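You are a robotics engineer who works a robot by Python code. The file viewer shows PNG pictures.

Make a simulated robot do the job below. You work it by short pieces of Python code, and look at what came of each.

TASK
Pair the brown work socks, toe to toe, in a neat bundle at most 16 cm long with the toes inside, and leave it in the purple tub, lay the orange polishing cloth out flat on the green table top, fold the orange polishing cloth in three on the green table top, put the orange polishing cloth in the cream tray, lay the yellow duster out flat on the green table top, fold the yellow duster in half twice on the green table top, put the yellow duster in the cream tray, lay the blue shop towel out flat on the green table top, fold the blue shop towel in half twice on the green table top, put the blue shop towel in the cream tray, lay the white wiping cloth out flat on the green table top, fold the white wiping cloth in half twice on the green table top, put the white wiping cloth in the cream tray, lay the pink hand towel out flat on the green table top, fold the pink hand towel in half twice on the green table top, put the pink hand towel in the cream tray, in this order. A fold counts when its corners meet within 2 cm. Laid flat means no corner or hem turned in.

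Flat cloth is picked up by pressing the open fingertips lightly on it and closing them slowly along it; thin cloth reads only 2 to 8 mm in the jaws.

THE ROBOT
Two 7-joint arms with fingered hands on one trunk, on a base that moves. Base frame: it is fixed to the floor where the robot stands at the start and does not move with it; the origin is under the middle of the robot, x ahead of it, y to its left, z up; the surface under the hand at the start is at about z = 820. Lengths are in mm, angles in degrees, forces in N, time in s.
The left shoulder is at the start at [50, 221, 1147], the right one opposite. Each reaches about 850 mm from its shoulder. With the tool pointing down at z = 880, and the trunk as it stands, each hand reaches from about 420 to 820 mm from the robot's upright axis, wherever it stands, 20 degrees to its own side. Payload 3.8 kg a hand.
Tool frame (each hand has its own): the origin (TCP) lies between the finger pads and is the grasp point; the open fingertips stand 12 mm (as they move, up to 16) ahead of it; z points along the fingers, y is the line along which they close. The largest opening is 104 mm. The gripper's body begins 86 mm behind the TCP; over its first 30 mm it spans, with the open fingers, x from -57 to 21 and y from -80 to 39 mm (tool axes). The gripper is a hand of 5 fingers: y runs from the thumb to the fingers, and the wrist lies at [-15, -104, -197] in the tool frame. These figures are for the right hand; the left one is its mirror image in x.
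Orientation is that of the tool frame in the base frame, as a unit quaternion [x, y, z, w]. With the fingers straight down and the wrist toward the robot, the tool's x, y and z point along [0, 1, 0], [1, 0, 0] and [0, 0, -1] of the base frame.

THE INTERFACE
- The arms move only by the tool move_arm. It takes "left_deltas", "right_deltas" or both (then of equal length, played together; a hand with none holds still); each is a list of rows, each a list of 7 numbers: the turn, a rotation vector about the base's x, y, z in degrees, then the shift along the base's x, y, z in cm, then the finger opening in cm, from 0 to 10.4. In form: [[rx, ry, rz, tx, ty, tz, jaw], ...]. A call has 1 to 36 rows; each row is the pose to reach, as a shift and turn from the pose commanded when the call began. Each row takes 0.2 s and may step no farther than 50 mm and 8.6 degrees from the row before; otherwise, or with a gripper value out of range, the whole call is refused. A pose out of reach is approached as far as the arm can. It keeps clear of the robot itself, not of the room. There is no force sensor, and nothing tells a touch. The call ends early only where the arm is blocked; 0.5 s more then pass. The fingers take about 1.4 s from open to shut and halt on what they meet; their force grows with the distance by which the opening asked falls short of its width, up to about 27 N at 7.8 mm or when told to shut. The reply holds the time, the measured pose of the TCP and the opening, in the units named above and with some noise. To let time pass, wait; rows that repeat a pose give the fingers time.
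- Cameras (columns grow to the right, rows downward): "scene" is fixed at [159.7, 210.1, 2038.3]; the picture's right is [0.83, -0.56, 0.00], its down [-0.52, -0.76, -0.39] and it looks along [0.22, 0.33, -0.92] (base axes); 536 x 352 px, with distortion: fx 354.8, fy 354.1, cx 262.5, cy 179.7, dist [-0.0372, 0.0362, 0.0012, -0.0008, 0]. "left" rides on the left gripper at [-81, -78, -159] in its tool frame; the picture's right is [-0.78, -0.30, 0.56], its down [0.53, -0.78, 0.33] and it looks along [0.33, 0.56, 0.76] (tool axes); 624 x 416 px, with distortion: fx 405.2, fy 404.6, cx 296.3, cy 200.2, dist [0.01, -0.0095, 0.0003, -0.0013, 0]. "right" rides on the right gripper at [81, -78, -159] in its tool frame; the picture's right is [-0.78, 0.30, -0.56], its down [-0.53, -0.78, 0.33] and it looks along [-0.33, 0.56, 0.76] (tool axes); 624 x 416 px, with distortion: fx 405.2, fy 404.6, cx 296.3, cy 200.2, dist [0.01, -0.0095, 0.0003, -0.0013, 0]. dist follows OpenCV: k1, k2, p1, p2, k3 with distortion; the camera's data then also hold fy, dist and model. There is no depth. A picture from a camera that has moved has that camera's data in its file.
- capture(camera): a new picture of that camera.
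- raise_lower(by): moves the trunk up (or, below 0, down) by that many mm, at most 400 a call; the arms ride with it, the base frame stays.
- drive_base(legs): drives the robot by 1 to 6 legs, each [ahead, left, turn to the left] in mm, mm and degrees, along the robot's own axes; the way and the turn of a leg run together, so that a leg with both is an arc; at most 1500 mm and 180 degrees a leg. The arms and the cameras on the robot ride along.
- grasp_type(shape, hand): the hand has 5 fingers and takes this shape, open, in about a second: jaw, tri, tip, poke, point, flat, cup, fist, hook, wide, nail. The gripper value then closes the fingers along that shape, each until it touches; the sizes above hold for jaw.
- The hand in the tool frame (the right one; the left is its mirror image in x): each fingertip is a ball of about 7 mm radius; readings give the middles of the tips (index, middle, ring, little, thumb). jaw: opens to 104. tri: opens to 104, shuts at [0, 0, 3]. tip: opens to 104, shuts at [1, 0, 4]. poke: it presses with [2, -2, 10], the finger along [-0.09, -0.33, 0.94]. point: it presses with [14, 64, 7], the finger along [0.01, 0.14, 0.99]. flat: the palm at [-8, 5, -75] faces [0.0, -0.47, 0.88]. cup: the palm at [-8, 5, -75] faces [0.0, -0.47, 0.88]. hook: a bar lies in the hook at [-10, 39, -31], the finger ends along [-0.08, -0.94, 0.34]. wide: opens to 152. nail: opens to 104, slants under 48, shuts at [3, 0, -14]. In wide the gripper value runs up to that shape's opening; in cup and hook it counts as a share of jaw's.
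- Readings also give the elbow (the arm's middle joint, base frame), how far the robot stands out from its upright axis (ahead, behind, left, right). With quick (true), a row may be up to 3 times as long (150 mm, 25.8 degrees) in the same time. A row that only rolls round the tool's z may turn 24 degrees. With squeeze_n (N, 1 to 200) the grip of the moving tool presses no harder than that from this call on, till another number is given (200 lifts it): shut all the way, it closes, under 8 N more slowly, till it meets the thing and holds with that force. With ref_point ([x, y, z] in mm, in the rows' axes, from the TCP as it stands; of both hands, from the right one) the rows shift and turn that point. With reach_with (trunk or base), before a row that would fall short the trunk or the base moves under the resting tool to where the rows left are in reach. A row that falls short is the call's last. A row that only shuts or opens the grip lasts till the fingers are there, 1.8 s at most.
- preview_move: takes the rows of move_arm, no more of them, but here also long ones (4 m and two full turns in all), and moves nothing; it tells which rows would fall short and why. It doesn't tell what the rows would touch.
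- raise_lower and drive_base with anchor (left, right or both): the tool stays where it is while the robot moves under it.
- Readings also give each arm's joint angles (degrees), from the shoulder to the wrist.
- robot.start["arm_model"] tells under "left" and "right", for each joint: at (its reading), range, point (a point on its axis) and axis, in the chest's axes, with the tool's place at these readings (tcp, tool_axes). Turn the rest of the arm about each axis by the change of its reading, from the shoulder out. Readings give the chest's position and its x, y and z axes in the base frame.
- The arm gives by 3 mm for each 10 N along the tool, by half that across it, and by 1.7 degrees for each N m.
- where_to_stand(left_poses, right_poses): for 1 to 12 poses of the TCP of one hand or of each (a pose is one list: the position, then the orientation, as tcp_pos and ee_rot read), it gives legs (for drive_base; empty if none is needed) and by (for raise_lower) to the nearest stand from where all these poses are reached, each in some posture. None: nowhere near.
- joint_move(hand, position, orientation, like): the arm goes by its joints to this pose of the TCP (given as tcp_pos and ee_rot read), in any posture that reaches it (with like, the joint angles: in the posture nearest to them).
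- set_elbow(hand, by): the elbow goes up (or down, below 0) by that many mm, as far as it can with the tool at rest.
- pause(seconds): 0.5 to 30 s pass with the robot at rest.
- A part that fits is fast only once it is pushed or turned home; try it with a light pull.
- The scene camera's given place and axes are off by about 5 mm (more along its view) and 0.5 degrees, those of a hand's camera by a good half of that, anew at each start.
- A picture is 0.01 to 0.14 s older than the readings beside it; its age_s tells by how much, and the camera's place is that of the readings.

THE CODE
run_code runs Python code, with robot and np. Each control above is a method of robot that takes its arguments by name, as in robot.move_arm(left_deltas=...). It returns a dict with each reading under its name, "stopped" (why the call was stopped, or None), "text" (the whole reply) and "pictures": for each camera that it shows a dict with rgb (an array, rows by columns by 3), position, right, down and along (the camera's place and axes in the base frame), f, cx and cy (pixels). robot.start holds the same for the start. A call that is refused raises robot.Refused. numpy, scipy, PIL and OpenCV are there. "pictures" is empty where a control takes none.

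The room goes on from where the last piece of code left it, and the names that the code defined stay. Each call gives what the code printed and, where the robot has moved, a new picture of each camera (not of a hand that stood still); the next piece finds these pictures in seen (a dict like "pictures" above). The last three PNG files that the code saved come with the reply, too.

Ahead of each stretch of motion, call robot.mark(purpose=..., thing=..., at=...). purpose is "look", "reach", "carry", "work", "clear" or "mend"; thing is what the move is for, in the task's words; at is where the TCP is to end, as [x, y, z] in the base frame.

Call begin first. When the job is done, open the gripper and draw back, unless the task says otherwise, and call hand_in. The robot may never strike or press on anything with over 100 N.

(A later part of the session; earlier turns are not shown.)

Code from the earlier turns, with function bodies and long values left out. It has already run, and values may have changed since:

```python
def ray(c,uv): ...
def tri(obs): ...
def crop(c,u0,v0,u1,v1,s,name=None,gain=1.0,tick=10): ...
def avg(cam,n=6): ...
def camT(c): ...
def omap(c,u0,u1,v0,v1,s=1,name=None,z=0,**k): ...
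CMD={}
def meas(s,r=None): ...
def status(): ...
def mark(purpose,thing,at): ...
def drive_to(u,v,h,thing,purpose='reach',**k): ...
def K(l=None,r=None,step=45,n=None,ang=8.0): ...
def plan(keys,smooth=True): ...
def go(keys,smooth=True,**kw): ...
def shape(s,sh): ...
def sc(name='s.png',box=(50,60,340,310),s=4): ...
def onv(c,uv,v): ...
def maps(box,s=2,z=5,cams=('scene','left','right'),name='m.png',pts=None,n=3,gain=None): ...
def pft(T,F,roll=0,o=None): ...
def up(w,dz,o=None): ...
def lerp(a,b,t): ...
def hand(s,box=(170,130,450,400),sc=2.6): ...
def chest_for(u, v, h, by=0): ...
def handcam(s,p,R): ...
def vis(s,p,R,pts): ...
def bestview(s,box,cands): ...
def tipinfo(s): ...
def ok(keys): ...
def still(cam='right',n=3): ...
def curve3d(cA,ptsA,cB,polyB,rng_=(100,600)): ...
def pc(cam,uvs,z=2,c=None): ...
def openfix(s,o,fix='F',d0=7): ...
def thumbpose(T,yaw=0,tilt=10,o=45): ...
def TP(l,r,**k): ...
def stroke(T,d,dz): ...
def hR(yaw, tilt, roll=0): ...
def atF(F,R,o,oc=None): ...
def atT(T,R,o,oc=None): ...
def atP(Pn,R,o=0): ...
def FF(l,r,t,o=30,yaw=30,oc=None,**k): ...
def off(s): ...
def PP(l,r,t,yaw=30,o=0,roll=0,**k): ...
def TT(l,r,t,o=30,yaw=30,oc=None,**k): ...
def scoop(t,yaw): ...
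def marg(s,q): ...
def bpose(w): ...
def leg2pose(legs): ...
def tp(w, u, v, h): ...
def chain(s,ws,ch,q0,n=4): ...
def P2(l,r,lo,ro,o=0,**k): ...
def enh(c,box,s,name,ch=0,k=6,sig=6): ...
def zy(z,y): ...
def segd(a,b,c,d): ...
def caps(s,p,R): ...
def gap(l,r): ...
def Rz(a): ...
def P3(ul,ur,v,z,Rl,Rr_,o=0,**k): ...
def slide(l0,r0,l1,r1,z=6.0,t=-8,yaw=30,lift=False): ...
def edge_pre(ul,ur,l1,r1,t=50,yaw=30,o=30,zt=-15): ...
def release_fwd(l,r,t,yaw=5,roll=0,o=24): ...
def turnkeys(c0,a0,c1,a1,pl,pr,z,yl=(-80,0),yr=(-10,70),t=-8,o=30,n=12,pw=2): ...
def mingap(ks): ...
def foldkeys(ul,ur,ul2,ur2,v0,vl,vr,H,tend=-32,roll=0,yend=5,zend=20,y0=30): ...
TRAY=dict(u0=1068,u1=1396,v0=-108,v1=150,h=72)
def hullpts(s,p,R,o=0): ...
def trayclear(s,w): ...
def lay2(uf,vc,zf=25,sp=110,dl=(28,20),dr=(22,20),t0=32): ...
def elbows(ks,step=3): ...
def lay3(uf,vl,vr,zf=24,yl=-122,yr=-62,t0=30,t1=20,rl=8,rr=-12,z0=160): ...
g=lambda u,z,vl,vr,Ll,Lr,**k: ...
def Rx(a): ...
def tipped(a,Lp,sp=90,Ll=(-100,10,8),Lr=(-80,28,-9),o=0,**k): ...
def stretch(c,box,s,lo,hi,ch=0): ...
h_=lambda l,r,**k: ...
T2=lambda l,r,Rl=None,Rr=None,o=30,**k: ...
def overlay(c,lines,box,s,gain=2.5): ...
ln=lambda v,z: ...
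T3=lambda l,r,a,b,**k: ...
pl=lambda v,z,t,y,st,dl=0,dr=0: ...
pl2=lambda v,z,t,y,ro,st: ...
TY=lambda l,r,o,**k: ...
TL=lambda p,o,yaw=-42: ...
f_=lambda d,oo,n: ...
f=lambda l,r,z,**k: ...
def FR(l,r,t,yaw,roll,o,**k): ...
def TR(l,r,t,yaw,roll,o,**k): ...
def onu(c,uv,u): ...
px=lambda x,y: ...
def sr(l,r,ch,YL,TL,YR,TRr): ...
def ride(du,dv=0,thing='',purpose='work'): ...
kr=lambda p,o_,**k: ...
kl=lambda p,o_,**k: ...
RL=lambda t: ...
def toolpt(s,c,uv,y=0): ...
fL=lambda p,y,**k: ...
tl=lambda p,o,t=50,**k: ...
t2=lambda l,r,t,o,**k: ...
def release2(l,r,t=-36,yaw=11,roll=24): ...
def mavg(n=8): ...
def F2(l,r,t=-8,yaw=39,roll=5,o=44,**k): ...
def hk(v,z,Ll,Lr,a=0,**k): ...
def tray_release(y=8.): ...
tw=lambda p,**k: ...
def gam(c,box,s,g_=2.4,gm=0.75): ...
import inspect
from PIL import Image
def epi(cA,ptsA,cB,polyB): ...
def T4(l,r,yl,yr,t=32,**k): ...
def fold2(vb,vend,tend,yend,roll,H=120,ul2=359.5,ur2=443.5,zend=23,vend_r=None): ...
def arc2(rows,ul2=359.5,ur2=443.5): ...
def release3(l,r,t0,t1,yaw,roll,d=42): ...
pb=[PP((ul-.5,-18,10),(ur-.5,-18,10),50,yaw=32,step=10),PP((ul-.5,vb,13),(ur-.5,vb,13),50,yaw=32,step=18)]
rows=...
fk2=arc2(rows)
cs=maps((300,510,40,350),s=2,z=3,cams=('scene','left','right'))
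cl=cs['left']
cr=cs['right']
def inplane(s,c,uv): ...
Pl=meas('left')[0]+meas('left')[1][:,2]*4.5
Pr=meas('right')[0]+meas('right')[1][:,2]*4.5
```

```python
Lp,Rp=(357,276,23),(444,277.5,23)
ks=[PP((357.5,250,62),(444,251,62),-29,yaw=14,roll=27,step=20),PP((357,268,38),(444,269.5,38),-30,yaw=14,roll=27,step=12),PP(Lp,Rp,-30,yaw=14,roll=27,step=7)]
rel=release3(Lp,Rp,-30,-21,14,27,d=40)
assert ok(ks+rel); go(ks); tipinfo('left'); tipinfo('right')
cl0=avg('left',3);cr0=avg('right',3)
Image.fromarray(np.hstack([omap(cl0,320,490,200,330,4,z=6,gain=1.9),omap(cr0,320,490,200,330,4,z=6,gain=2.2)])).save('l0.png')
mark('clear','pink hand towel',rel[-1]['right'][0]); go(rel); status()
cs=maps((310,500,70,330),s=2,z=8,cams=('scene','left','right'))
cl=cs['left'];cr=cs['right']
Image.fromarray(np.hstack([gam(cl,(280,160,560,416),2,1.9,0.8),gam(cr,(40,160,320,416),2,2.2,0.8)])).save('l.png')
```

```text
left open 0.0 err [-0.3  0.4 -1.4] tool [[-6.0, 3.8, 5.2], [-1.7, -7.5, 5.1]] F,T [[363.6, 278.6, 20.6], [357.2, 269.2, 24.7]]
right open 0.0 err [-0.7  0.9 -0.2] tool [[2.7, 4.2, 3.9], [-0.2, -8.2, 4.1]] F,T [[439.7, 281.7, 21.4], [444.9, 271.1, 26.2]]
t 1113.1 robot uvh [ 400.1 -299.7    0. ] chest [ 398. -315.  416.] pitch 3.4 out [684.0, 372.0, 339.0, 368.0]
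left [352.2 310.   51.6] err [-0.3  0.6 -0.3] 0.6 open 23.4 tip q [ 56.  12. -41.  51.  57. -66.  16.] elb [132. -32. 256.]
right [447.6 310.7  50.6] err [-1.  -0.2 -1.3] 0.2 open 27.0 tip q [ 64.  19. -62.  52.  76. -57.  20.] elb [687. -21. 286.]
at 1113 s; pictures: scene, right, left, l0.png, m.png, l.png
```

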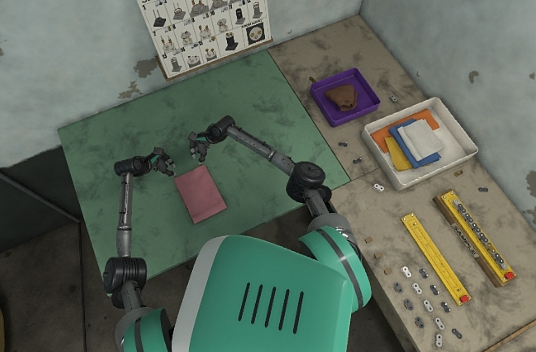

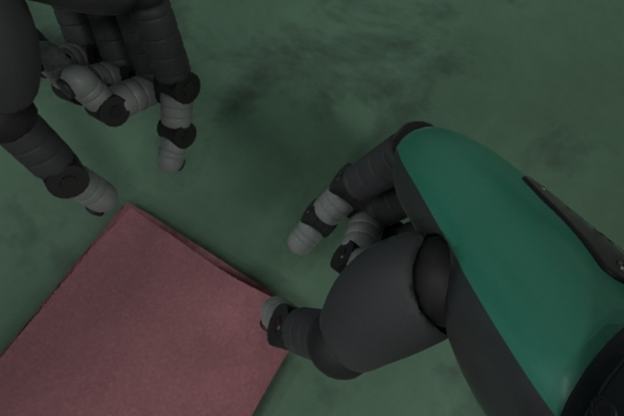

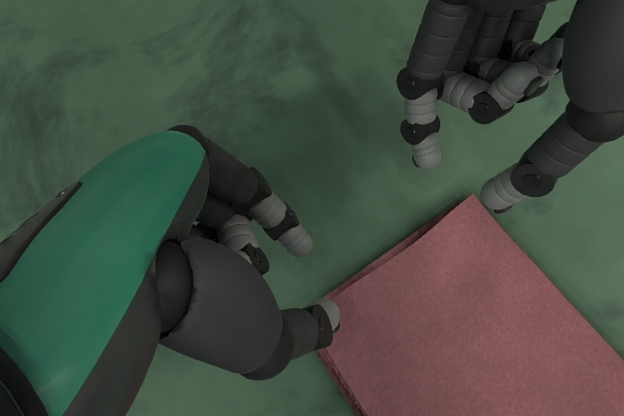

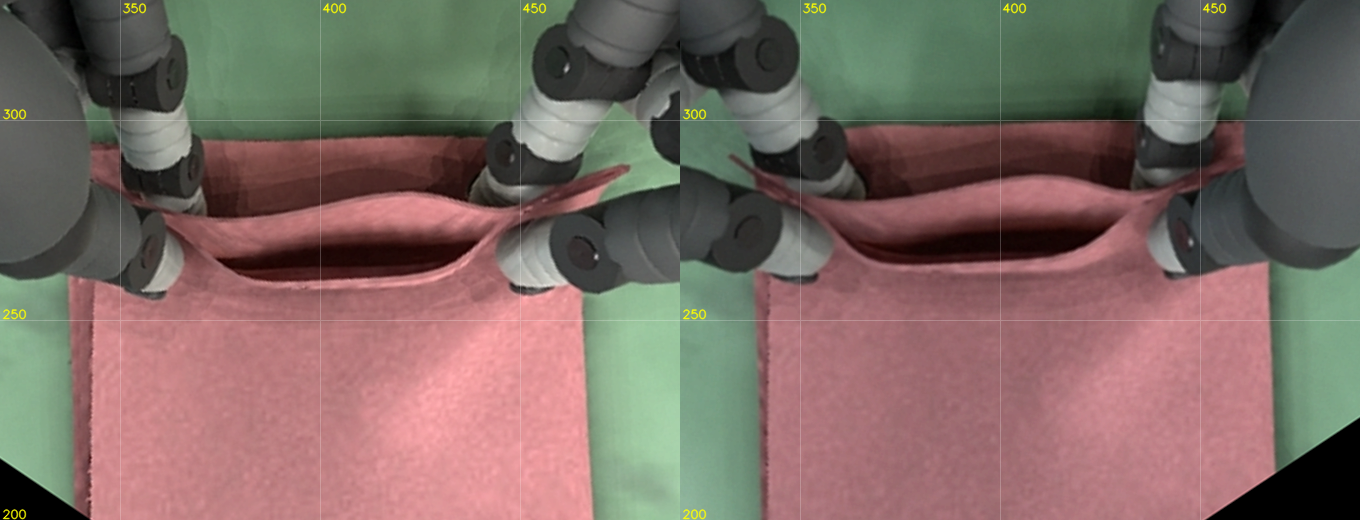

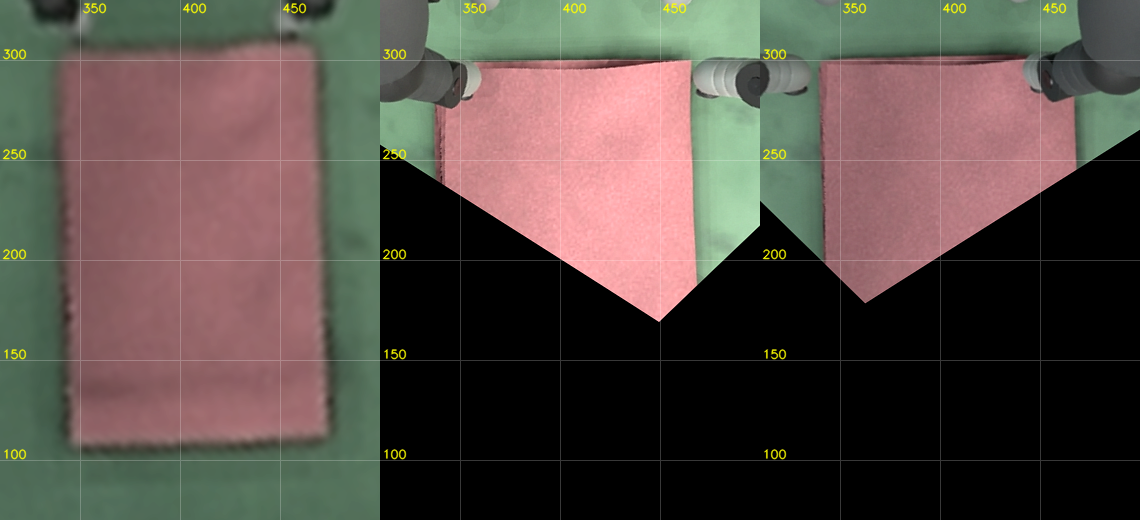

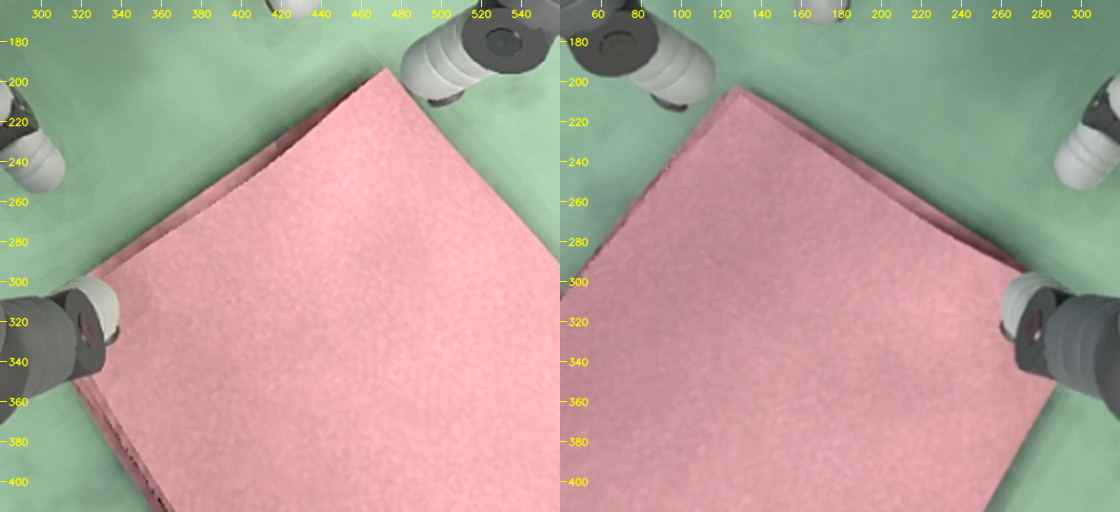

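```python
for u_ in (404,450,490,530):
    for yaw,t,ro in [(0,50,0),(8,50,0),(15,50,-10),(0,44,0)]:
        ks=[K(r=atF((u_,15,40),hR(yaw+10,0),40),l=atF((300,120,90),hR(-30,0),30)),K(r=atT((u_,-45,-18),hR(yaw,t-4,ro),46)),K(r=atT((u_,-14,-22),hR(yaw,t,ro),46)),K(r=atP((u_,-3,8),hR(yaw,t,ro)))]
        import io,contextlib
        b=io.StringIO()
        with contextlib.redirect_stdout(b): g_=ok(ks)
        print(u_,yaw,t,ro,g_,b.getvalue()[:130].strip())
```

```text
404 0 50 0 True 
404 8 50 0 False ["right hand would fall short: row 17, 18, 19 (row 17: the arm would meet the robot's body; short by 3.0 mm and 5.0 degrees; the l
404 15 50 -10 False ["right hand would fall short: row 17, 18, 19 (row 17: the arm would meet the robot's body; short by 4.0 mm and 6.0 degrees; the l
404 0 44 0 True 
450 0 50 0 False ["right hand would fall short: row 17, 18, 19 (row 17: the arm would meet the robot's body; short by 7.0 mm and 9.0 degrees; the l
450 8 50 0 False ["right hand would fall short: row 17, 18, 19 (row 17: the arm would meet the robot's body; short by 6.0 mm and 8.0 degrees; the l
450 15 50 -10 True 
450 0 44 0 False ["right hand would fall short: row 17, 18, 19 (row 17: the arm would meet the robot's body; short by 3.0 mm and 4.0 degrees; the l
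490 0 50 0 False ["right hand would fall short: row 17, 18, 19 (row 17: the arm would meet the robot's body; short by 7.0 mm and 9.0 degrees; the l
490 8 50 0 False ['right hand would fall short: row 12, 17, 18, 19 (row 12: joint 4 at its end (1 is at the shoulder); short by 3.0 mm and 4.0 degr
490 15 50 -10 True 
490 0 44 0 False ["right hand would fall short: row 17, 18, 19 (row 17: the arm would meet the robot's body; short by 3.0 mm and 4.0 degrees; the l
530 0 50 0 False ['right hand would fall short: row 11, 12, 13, 14, 15 (row 11: joint 4 at its end (1 is at the shoulder); short by 8.0 mm and 3.0
530 8 50 0 False ['right hand would fall short: row 11, 12, 13, 14, 15 (row 11: joint 4 at its end (1 is at the shoulder); short by 6.0 mm and 2.0
530 15 50 -10 False ['right hand would fall short: row 12, 13 (row 12: joint 4 at its end (1 is at the shoulder); short by 7.0 mm and 8.0 degrees; ano
530 0 44 0 False ['right hand would fall short: row 11, 12, 13, 14 (row 11: joint 4 at its end (1 is at the shoulder); short by 8.0 mm and 3.0 degr
at 1113 s; pictures: scene
```

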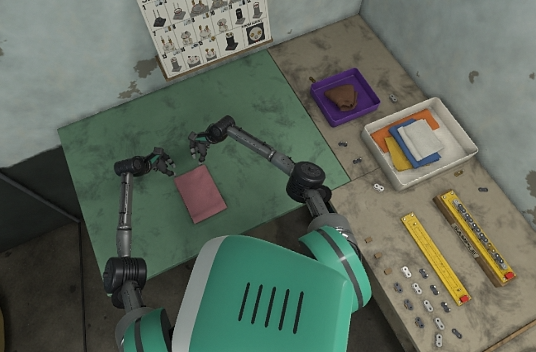

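```python
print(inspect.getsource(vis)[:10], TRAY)
park=atP((500,235,200),hR(30,15),30)
Rs=hR(-24,-8,5)
sl=[K(l=atF((375,240,48),hR(-18,-16,16),34),r=atP((480,280,120),hR(22,0,-14),30),step=40),
    K(l=atF((403,150,34),Rs,44),r=park,step=35),
    K(l=atF((406,143,18),Rs,44),step=9),K(l=atF((406,143,8.4),Rs,44),step=4),K(l=atF((406,143,8.4),Rs,44),n=1),
    K(l=atF((405,13,8.4),Rs,44),step=13),K(l=atF((405,13,8.4),Rs,44),n=1)]
pk=[K(l=atF((405,11,30),hR(-24,0,5),46),n=2),K(l=atF((404,-2,40),hR(-22,28,8),50),n=4),
    K(l=atT((394,-44,-18),hR(-22,44,10),52),n=3),K(l=atT((399,-22,-23),hR(-20,47,12),52),n=2),K(l=atT((401,-13,-20),hR(-16,50,11),50),n=2),
    K(l=atT((402,-11,-6),hR(-15,51,10),34),n=3),K(l=atP((405,-3,8),hR(-15,51,10),18),n=2),K(l=atP((405,-3,8),hR(-15,51,10),0),n=1)]
lift=[K(l=atP((405,10,36),hR(-15,46,9)),step=12),K(l=atP((402,48,80),hR(-14,36,7)),step=22),K(l=atP((392,100,128),hR(-13,25,5)),step=26),K(l=atP((370,155,178),hR(-12,15,3)),step=26),
      K(l=atP((320,215,232),hR(-11,9,1)),step=28),K(l=atP((255,262,270),hR(-10,8,0)),step=28)]
print(ok(sl),ok(sl+pk),ok(sl+pk+lift),mingap(sl+pk+lift))
print(hR(-15,51,10).round(2))
o=plan(sl+pk+lift); print([gap(a,b)[0][0] for a,b in zip(o['left'],o['right'])])
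```

```text
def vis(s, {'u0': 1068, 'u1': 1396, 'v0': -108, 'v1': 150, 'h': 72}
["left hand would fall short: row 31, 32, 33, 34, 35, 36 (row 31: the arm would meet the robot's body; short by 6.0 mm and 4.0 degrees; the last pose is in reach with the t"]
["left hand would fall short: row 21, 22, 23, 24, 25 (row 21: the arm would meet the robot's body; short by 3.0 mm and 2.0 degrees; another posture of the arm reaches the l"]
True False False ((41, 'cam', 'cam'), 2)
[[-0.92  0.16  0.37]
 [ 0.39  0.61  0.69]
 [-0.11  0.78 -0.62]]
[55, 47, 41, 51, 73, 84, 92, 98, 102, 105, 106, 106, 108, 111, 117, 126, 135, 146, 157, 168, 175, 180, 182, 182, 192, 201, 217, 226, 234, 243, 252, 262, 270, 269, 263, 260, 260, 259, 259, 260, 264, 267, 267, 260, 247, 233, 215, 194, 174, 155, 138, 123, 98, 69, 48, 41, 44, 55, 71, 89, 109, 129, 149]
at 1113 s; pictures: scene
```

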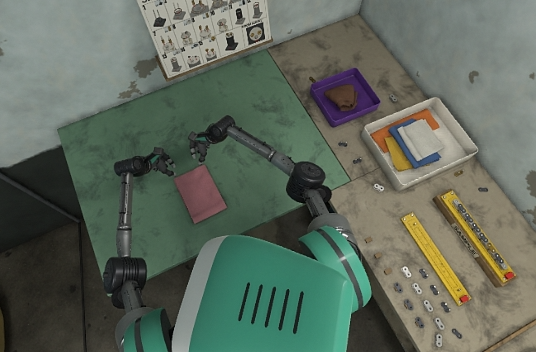

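```python
park=atP((510,235,200),hR(30,15),30)
sl=[K(l=atF((375,240,50),hR(-14,-16,16),34),r=atP((490,280,120),hR(22,0,-14),30),step=40),
    K(l=atF((403,152,40),hR(-18,-8,5),44),r=park,step=35),
    K(l=atF((406,145,20),hR(-18,-8,5),44),step=10),K(l=atF((406,145,8.4),hR(-18,-8,5),44),step=4),K(l=atF((406,145,8.4),hR(-18,-8,5),44),n=1)]
s2=[K(l=atF((360,15,8.4),hR(-28,-8,5),44),step=13),K(l=atF((360,15,8.4),hR(-28,-8,5),44),n=1)]
def pick(u,yaw=-17,ro=6):
    return [K(l=atF((u+5,13,32),hR(-26,0,5),46),n=2),K(l=atF((u+2,-2,42),hR(-24,28,6),50),n=4),
    K(l=atT((u-13,-44,-18),hR(-24,44,8),52),n=3),K(l=atT((u-7,-22,-23),hR(-21,47,8),52),n=2),K(l=atT((u-4,-13,-20),hR(yaw,49,ro),50),n=2)],[
    K(l=atT((u-3,-11,-6),hR(yaw,50,ro),34),n=3),K(l=atP((u,-3,8),hR(yaw,50,ro),18),n=2),K(l=atP((u,-3,8),hR(yaw,50,ro),0),n=1)]
a_,b_=pick(356)
print(ok(sl+s2),ok(sl+s2+a_+b_),mingap(sl+s2+a_+b_))
assert ok(sl+s2+a_+b_)
mark('reach','pink hand towel',sl[-1]['left'][0]); go(sl); tipinfo('left')
cl=avg('left',3); Image.fromarray(gam(cl,(150,60,624,416),2,1.9,0.8)).save('l.png')
```

```text
True True ((45, 'cam', 'cam'), 2)
left open 43.7 err [1.6 1.4 0.8] tool [[0.1, 27.9, 3.6], [0.1, -30.0, 2.8]] F,T [[407.1, 145.6, 9.9], [389.5, 91.0, 18.4]]
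at 1116 s; pictures: scene, right, left, l.png
```

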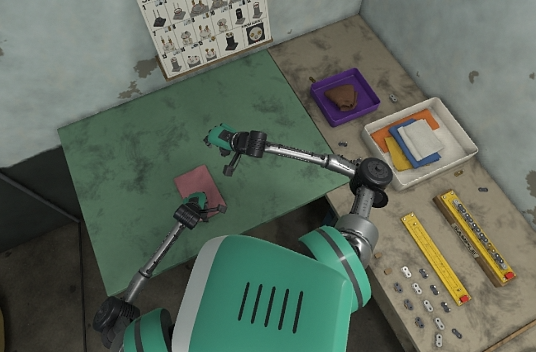

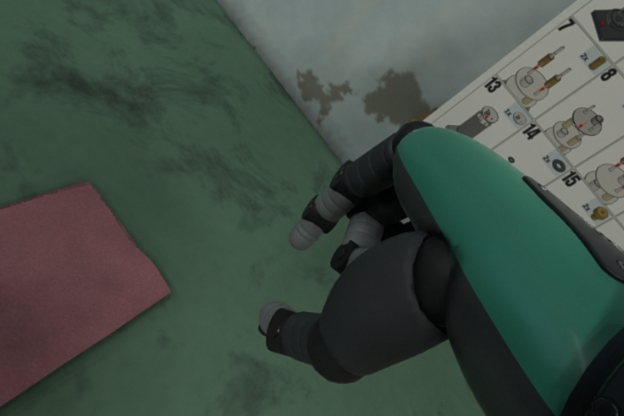

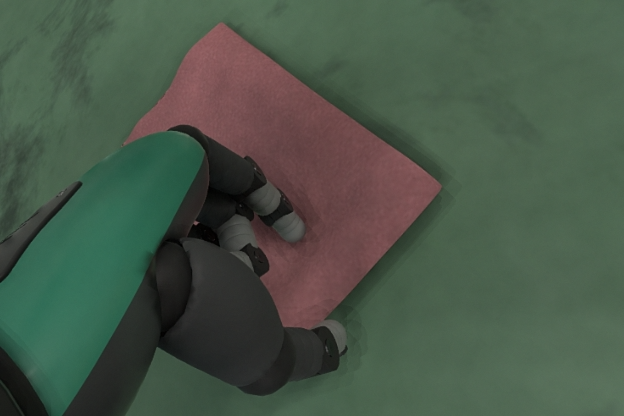

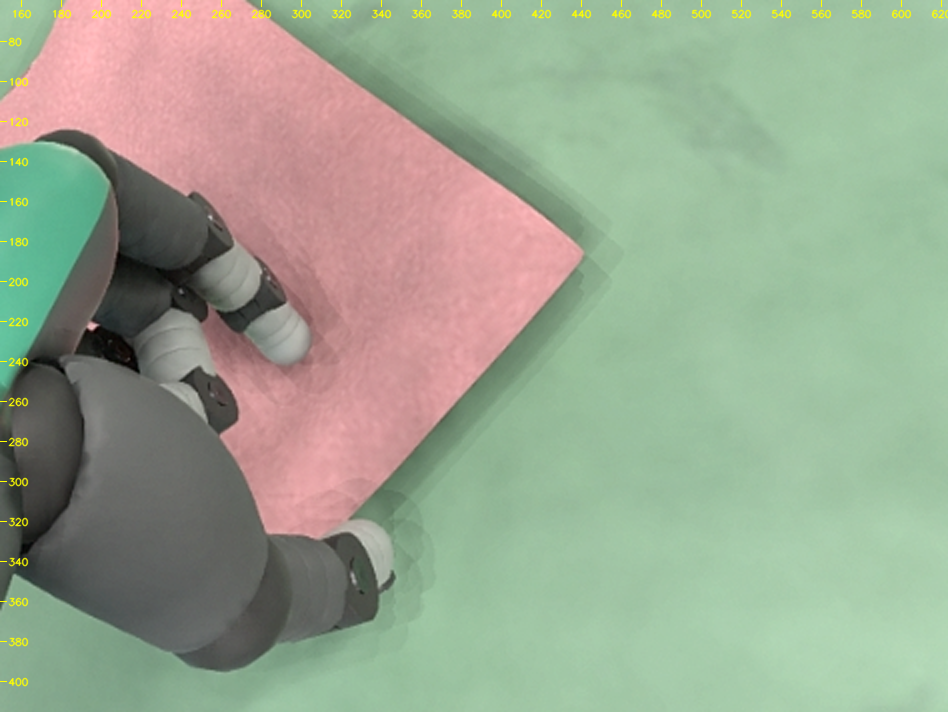

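```python
s2=[K(l=atF((404,139,8.0),hR(-18,-8,5),44),n=1),K(l=atF((360,14,8.2),hR(-28,-8,5),44),step=13),K(l=atF((360,14,8.2),hR(-28,-8,5),44),n=1)]
assert ok(s2); mark('carry','pink hand towel',s2[-1]['left'][0]); go(s2); tipinfo('left')
cs=maps((270,490,-60,200),s=2,z=8,cams=('scene','left','right'))
```

```text
left open 45.4 err [0.7 2.3 2.6] tool [[-0.6, 28.8, 3.6], [0.1, -30.0, 2.8]] F,T [[361.1, 16.1, 11.6], [333.3, -35.0, 19.9]]
at 1119 s; pictures: scene, left, m.png
```

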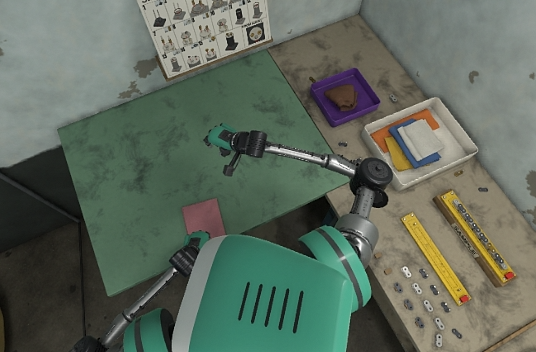

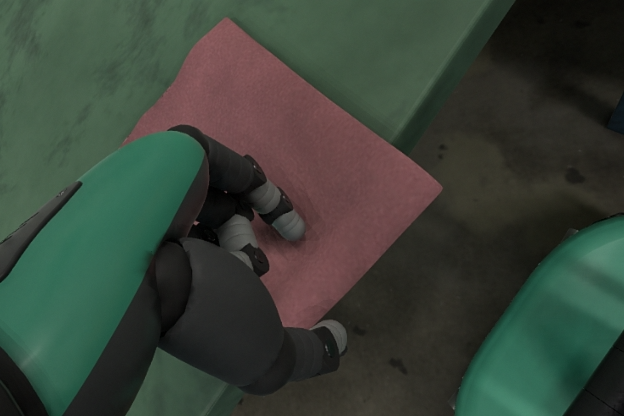

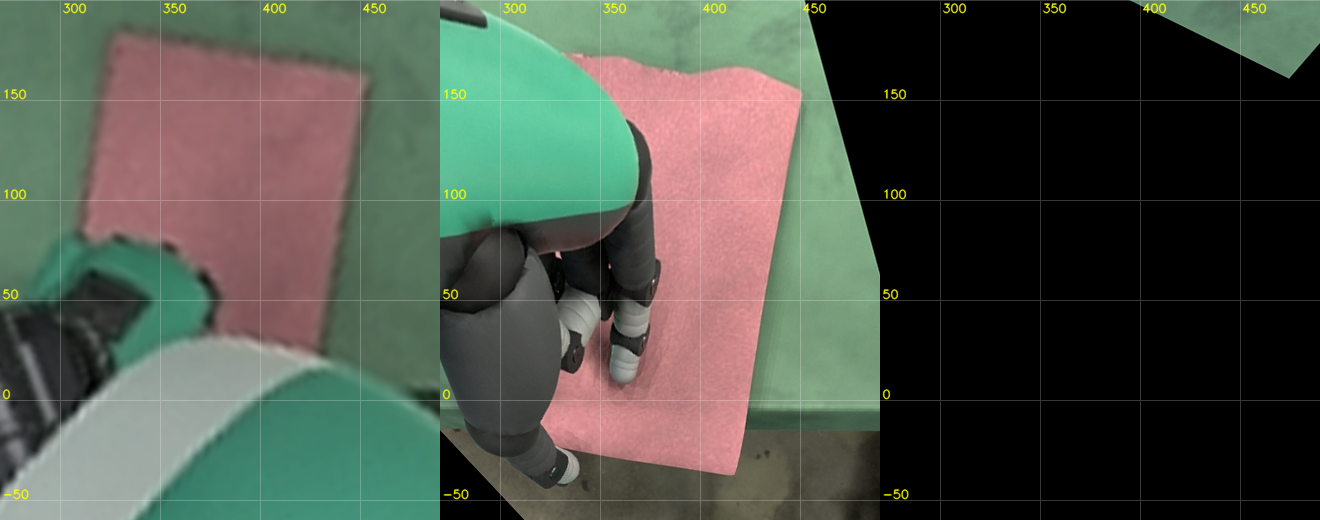

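```python
a_,b_=pick(358)
a_[2]=K(l=atT((345,-48,-18),hR(-24,44,8),52),n=3)
assert ok(a_+b_); mark('reach','pink hand towel',b_[-1]['left'][0]); go(a_); tipinfo('left')
cl=avg('left',3); Image.fromarray(gam(cl,(200,120,560,400),3,1.9,0.8)).save('l.png')
```

```text
left open 50.2 err [ 1.2 -0.1  0.1] tool [[0.4, 32.7, 3.7], [0.8, -32.9, 2.3]] F,T [[367.5, 28.2, 28.3], [354.1, -13.9, -20.2]]
at 1122 s; pictures: scene, left, l.png
```

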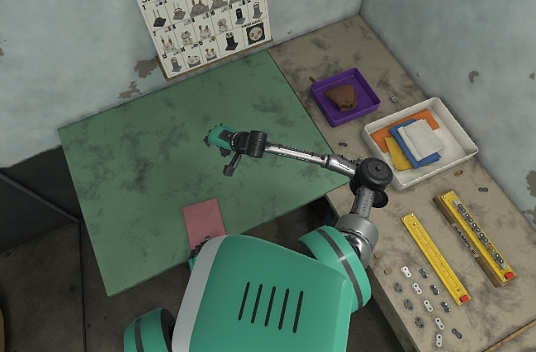

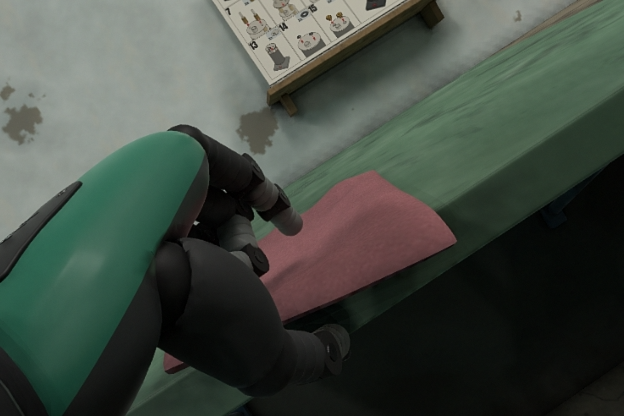

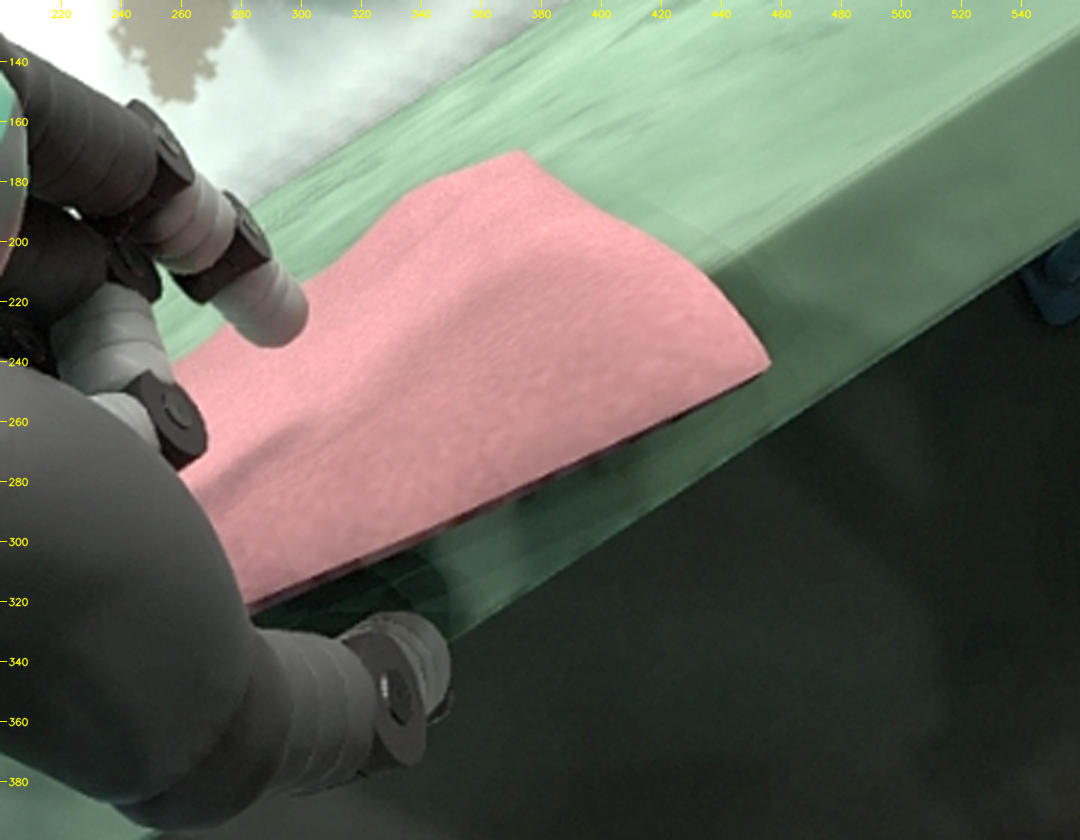

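```python
Rp_=hR(-17,50,6); a0=np.array([.17,.985,0]); ang=np.degrees(np.arctan2(Rp_[:,0]@a0,Rp_[:,2]@a0)); print('roll for plumb hang',ang, (hR(-10,0,ang)@[np.sin(np.radians(ang)),0,np.cos(np.radians(ang))]).round(2))
ro=float(round(ang))
lift=[K(l=atP((360,10,36),hR(-17,46,7)),step=12),K(l=atP((366,48,80),hR(-16,36,9)),step=22),K(l=atP((372,100,128),hR(-14,25,12)),step=26),K(l=atP((372,150,180),hR(-12,15,ro)),step=26),
      K(l=atP((335,205,236),hR(-11,9,ro)),step=28),K(l=atP((255,262,272),hR(-10,8,ro)),step=28)]
print(mingap(b_+lift)); assert ok(b_+lift)
go(b_,squeeze_n=8); tipinfo('left')
cl=avg('left',3); Image.fromarray(gam(cl,(200,120,560,400),3,1.9,0.8)).save('l.png')
```

```text
roll for plumb hang 15.374577188837643 [ 0. -0. -1.]
Traceback (most recent call last):
  File "code423", line 5, in <module>
    print(mingap(b_+lift)); assert ok(b_+lift)
          ~~~~~~^^^^^^^^^
  File "code161", line 2, in mingap
    o=plan(ks); return min((gap(a,b)[0],i) for i,(a,b) in enumerate(zip(o['left'],o['right'])))
                                                                                  ~^^^^^^^^^
KeyError: 'right'
at 1122 s; pictures: none, as the robot has not moved
```

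```python
def lgap(ks):
    o=plan(ks); return min((gap(a,CMD['right'])[0],i) for i,a in enumerate(o['left']))
print(lgap(b_+lift)); assert lgap(b_+lift)[0][0]>20 and ok(b_+lift)
go(b_,squeeze_n=8); tipinfo('left')
cl=avg('left',3); Image.fromarray(gam(cl,(200,120,560,400),3,1.9,0.8)).save('l.png')
```

```text
((77, 'cam', 'cam'), 18)
left open 0.0 err [ 0.4  0.7 -0.5] tool [[-1.0, 7.4, 4.6], [-0.1, -10.1, 4.0]] F,T [[361.0, 2.8, 12.5], [356.8, -8.1, -0.6]]
at 1125 s; pictures: scene, left, l.png
```

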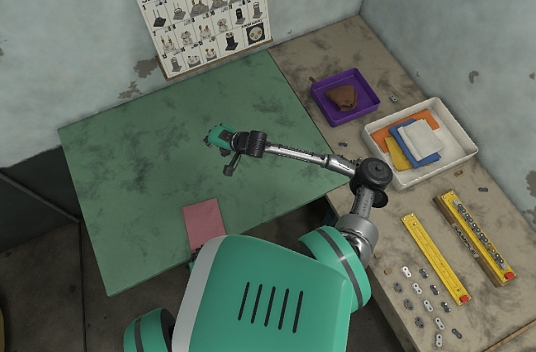

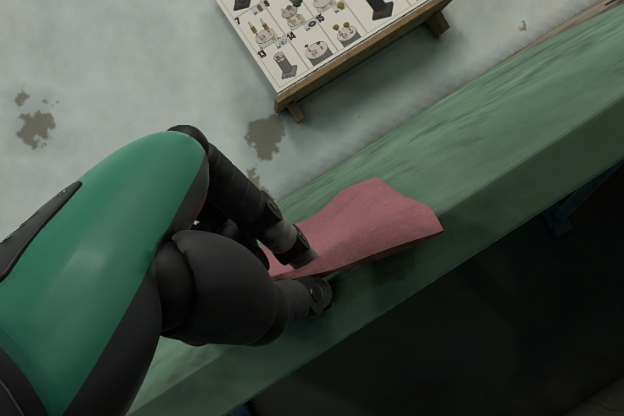

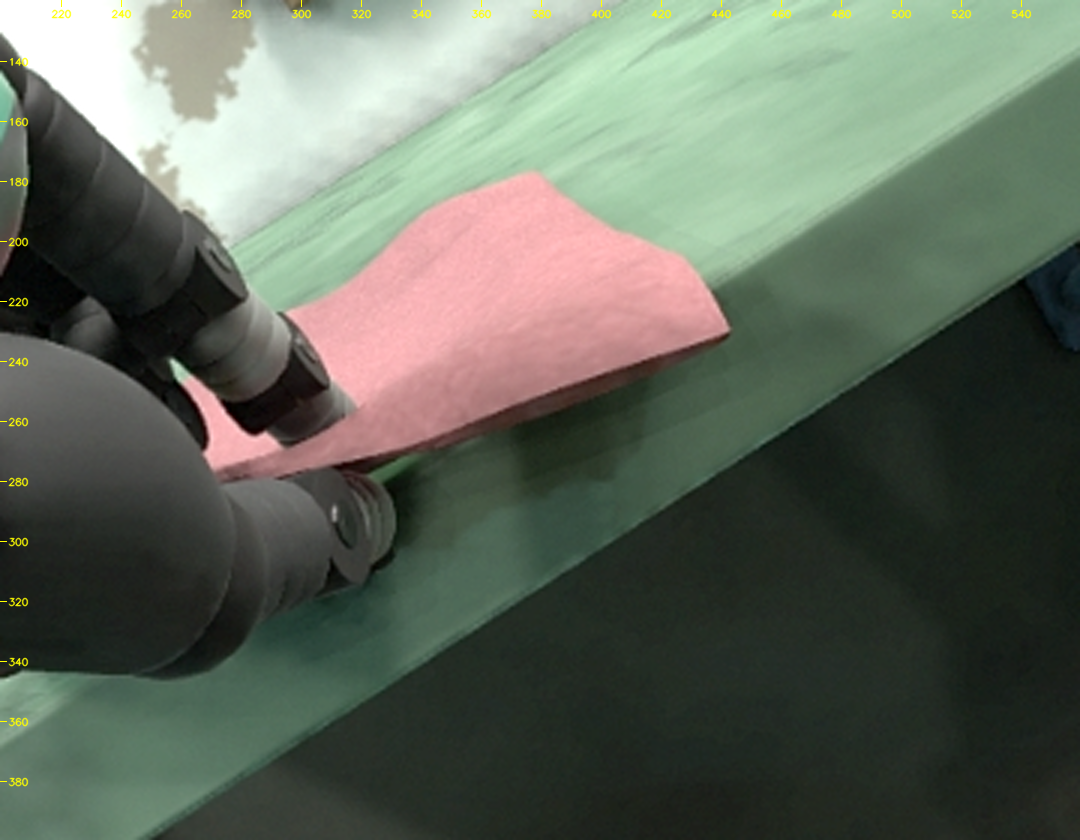

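```python
mark('carry','pink hand towel',lift[-1]['left'][0]); go(lift); tipinfo('left'); status()
cl=avg('left',3); cr=avg('right',3)
Image.fromarray(np.hstack([gam(cl,(200,120,624,416),2,1.9,0.8),gam(cr,(0,0,330,296),2,2.2,0.8)])).save('l.png'); c_=sc()
```

```text
left open 0.0 err [-0.9 -0.4  0. ] tool [[-2.6, 6.3, 4.9], [-1.2, -9.8, 4.1]] F,T [[258.1, 267.4, 272.2], [253.8, 251.9, 270.3]]
t 1129.3 robot uvh [ 400.1 -299.6    0. ] chest [ 399. -314.  415.] pitch 3.5 out [602.0, 372.0, 484.0, 519.0]
left [253.2 261.3 275.3] err [-0.9 -0.4  0. ] 0.1 open 0.0 tip q [ 53.  42. -33. 106.  54. -76.  34.] elb [ -2. -86. 286.]
right [509.9 234.5 204.1] err [-0.5  0.3  0.8] 0.2 open 31.4 tip q [ 61.  54. -60. 114.  51. -52.  30.] elb [ 844. -103.  324.]
at 1132 s; pictures: scene, left, l.png, s.png
```

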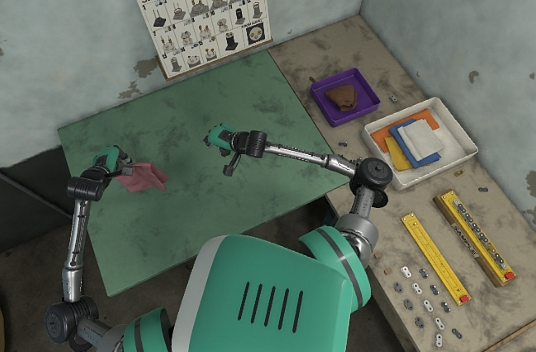

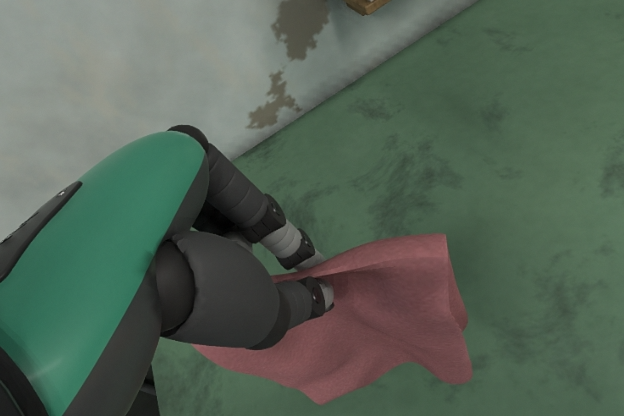

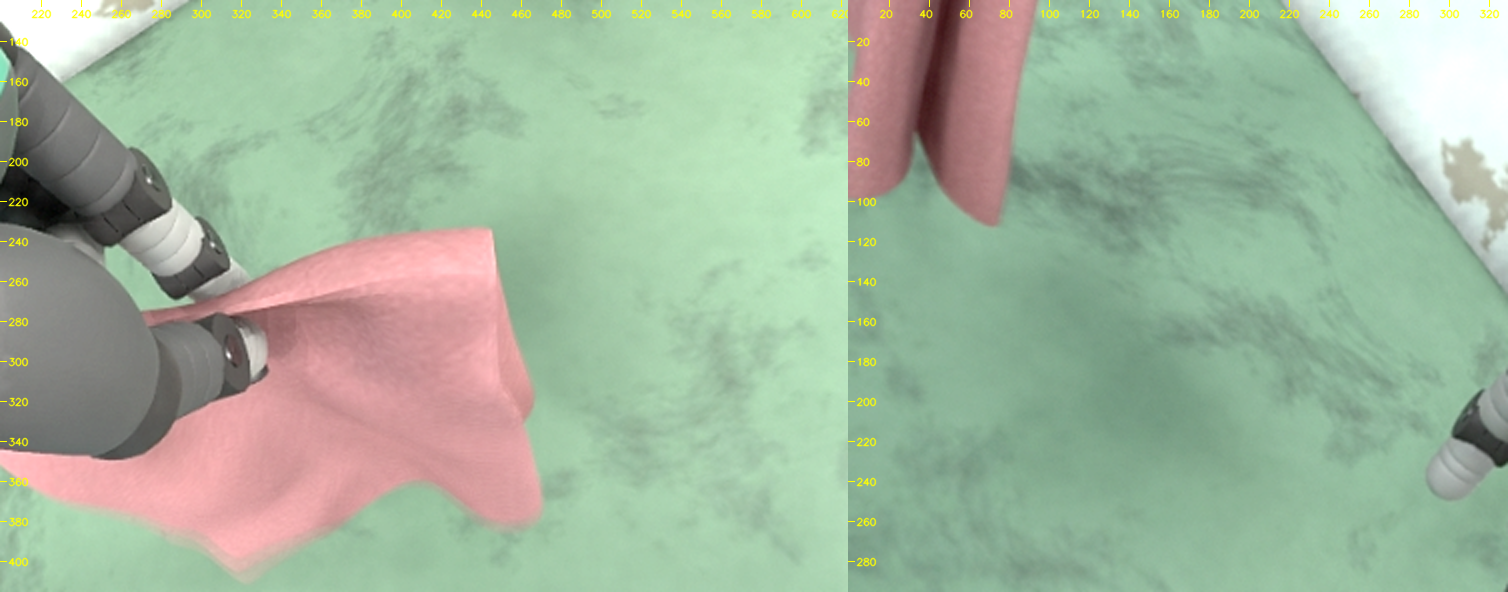

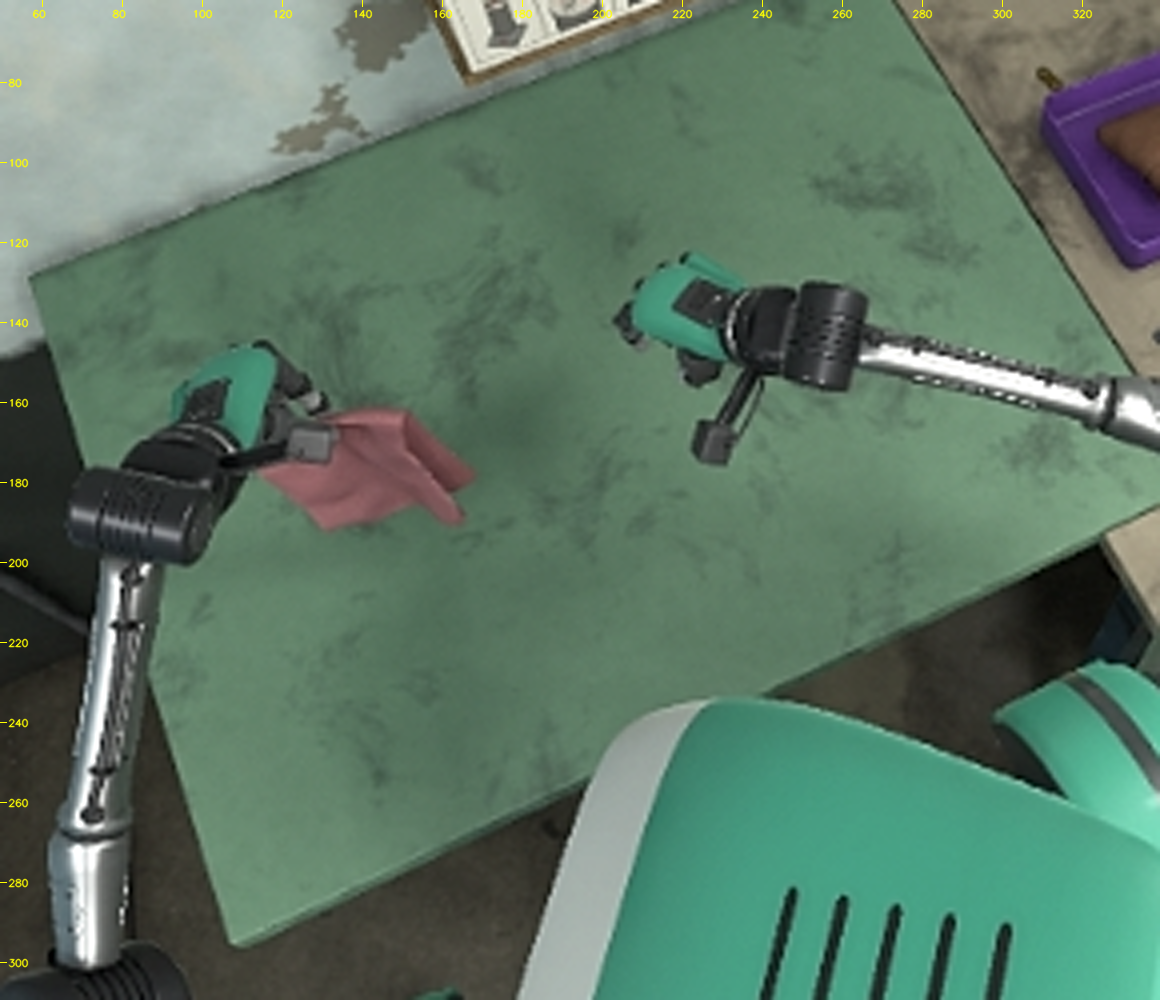

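```python
cl=avg('left',4); cr=avg('right',4); cs=avg('scene',6)
Image.fromarray(gam(cl,(160,200,500,416),4,1.9,0.8)).save('l.png'); Image.fromarray(gam(cr,(0,0,140,140),5,2.2,0.8)).save('r.png'); crop(cs,105,145,180,205,14,'s.png',gain=1.5)
```

```text
at 1132 s; pictures: l.png, r.png, s.png
```

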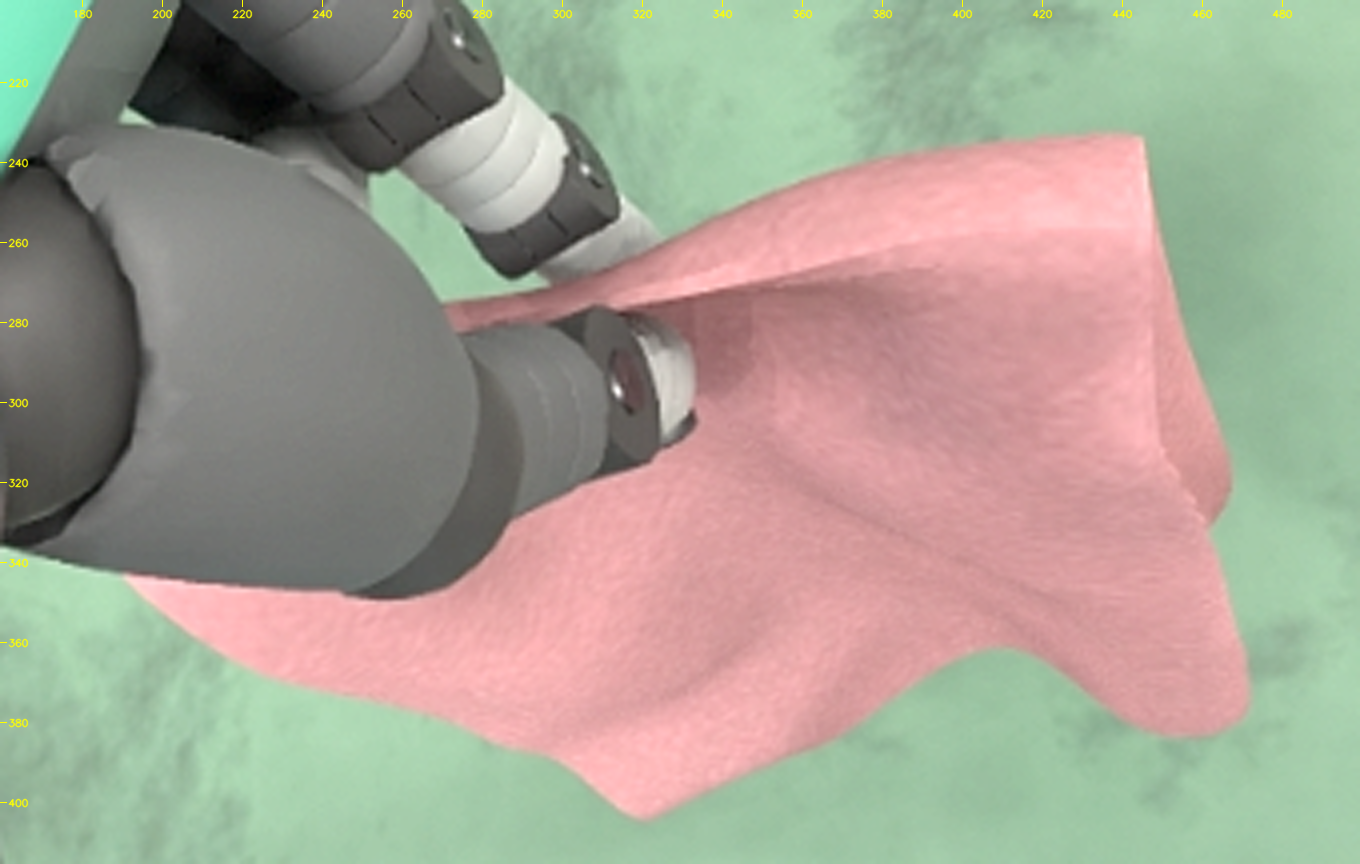

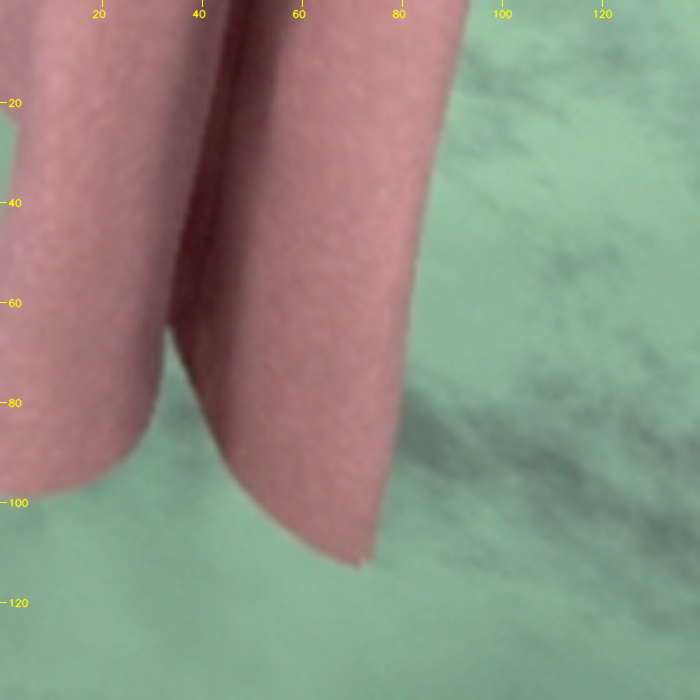

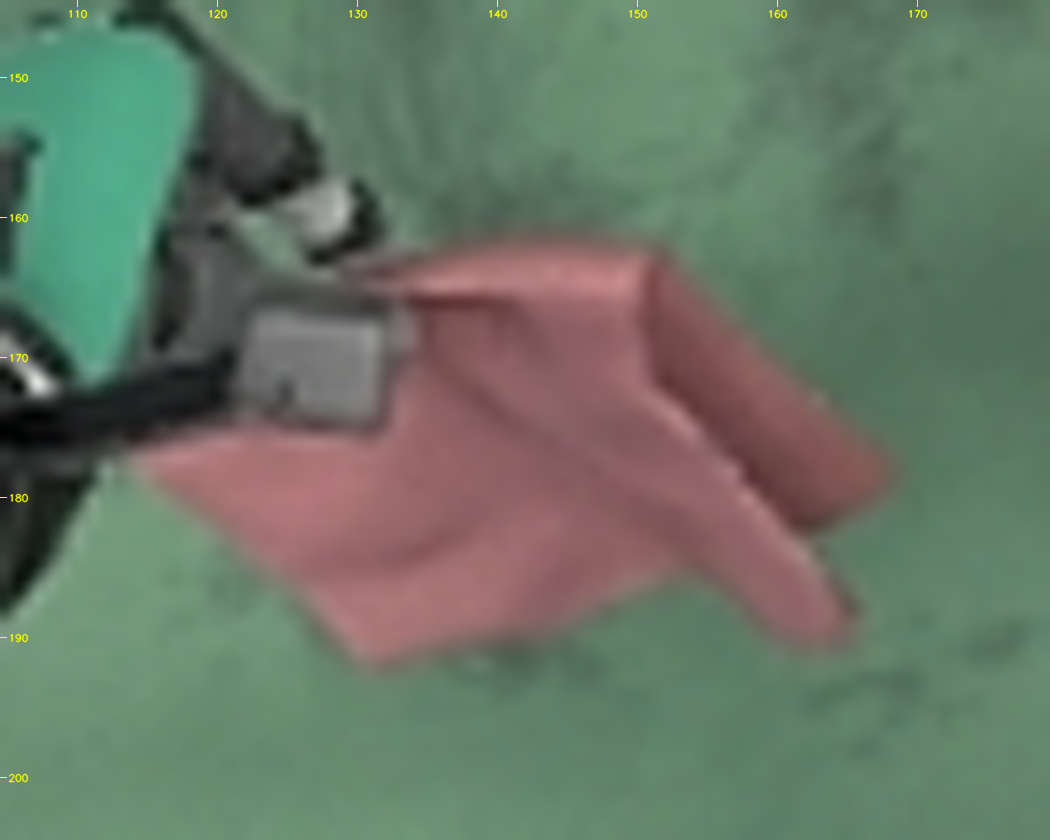

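```python
A=camT(cl);B=camT(cr);S=camT(cs)
for nm,obs in [('near mid',[(A,(320,404)),(S,(131.5,192))]),('near tube',[(A,(457,383)),(S,(162.5,191)),(B,(10,98))]),('near tube2',[(A,(457,383)),(B,(10,98))]),('far tube',[(A,(467,322)),(S,(168.5,178)),(B,(73,112))]),('spine R',[(A,(445,234)),(S,(151,162.5))]),('notch',[(A,(410,361)),(S,(153,185))])]:
    p,e=tri(obs); print(nm,p.round(),e,'rel',(p-[255,260,271]).round())
print(A['position'].round(),S['position'].round())
```

```text
near mid [207. 251. 140.] [1.3, 1.3] rel [ -48.   -9. -131.]
near tube [297. 235.  84.] [6.4, 2.0, 6.1] rel [  42.  -25. -187.]
near tube2 [298. 234.  85.] [6.2, 6.2] rel [  43.  -26. -186.]
far tube [331. 260. 103.] [5.0, 3.0, 2.0] rel [  76.    0. -168.]
spine R [315. 237. 283.] [2.8, 2.8] rel [ 60. -23.  12.]
notch [277. 248. 128.] [2.2, 2.2] rel [  22.  -12. -143.]
[273. 154. 436.] [ 408. -312. 1218.]
at 1132 s; pictures: none, as the robot has not moved
```

```python
r=drive_to(592,-260,-80,'pink hand towel','carry'); CMD['left'][2]=0; status(); tipinfo('left')
cl=avg('left',4); cr=avg('right',4); cs=avg('scene',6)
Image.fromarray(gam(cl,(0,0,624,416),2,1.7,0.8)).save('l.png'); Image.fromarray(gam(cr,(0,0,624,416),2,2.0,0.8)).save('r.png'); omap(cs,1040,1420,-140,180,3,name='s.png',z=20,gain=1.3)
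```

```text
t 1135.5 robot uvh [ 590.7 -262.3  -78.6] chest [ 577. -263.  415.] pitch 3.5 out [602.0, 362.0, 485.0, 519.0]
left [1115.4   -6.4  274.6] err [0. 0. 0.] 0.0 open 0.0 tip q [ 53.  42. -33. 106.  54. -76.  34.] elb [723. 177. 284.]
right [1138.6 -263.1  204.5] err [0. 0. 0.] 0.0 open 31.4 tip q [ 61.  54. -60. 114.  51. -52.  30.] elb [ 870. -657.  321.]
left open 0.0 err [0. 0. 0.] tool [[-2.6, 6.3, 4.9], [-1.2, -9.8, 4.1]] F,T [[1122.3, -10.0, 271.5], [1106.3, -8.8, 269.6]]
at 1139 s; pictures: scene, right, left, l.png, r.png, s.png
```

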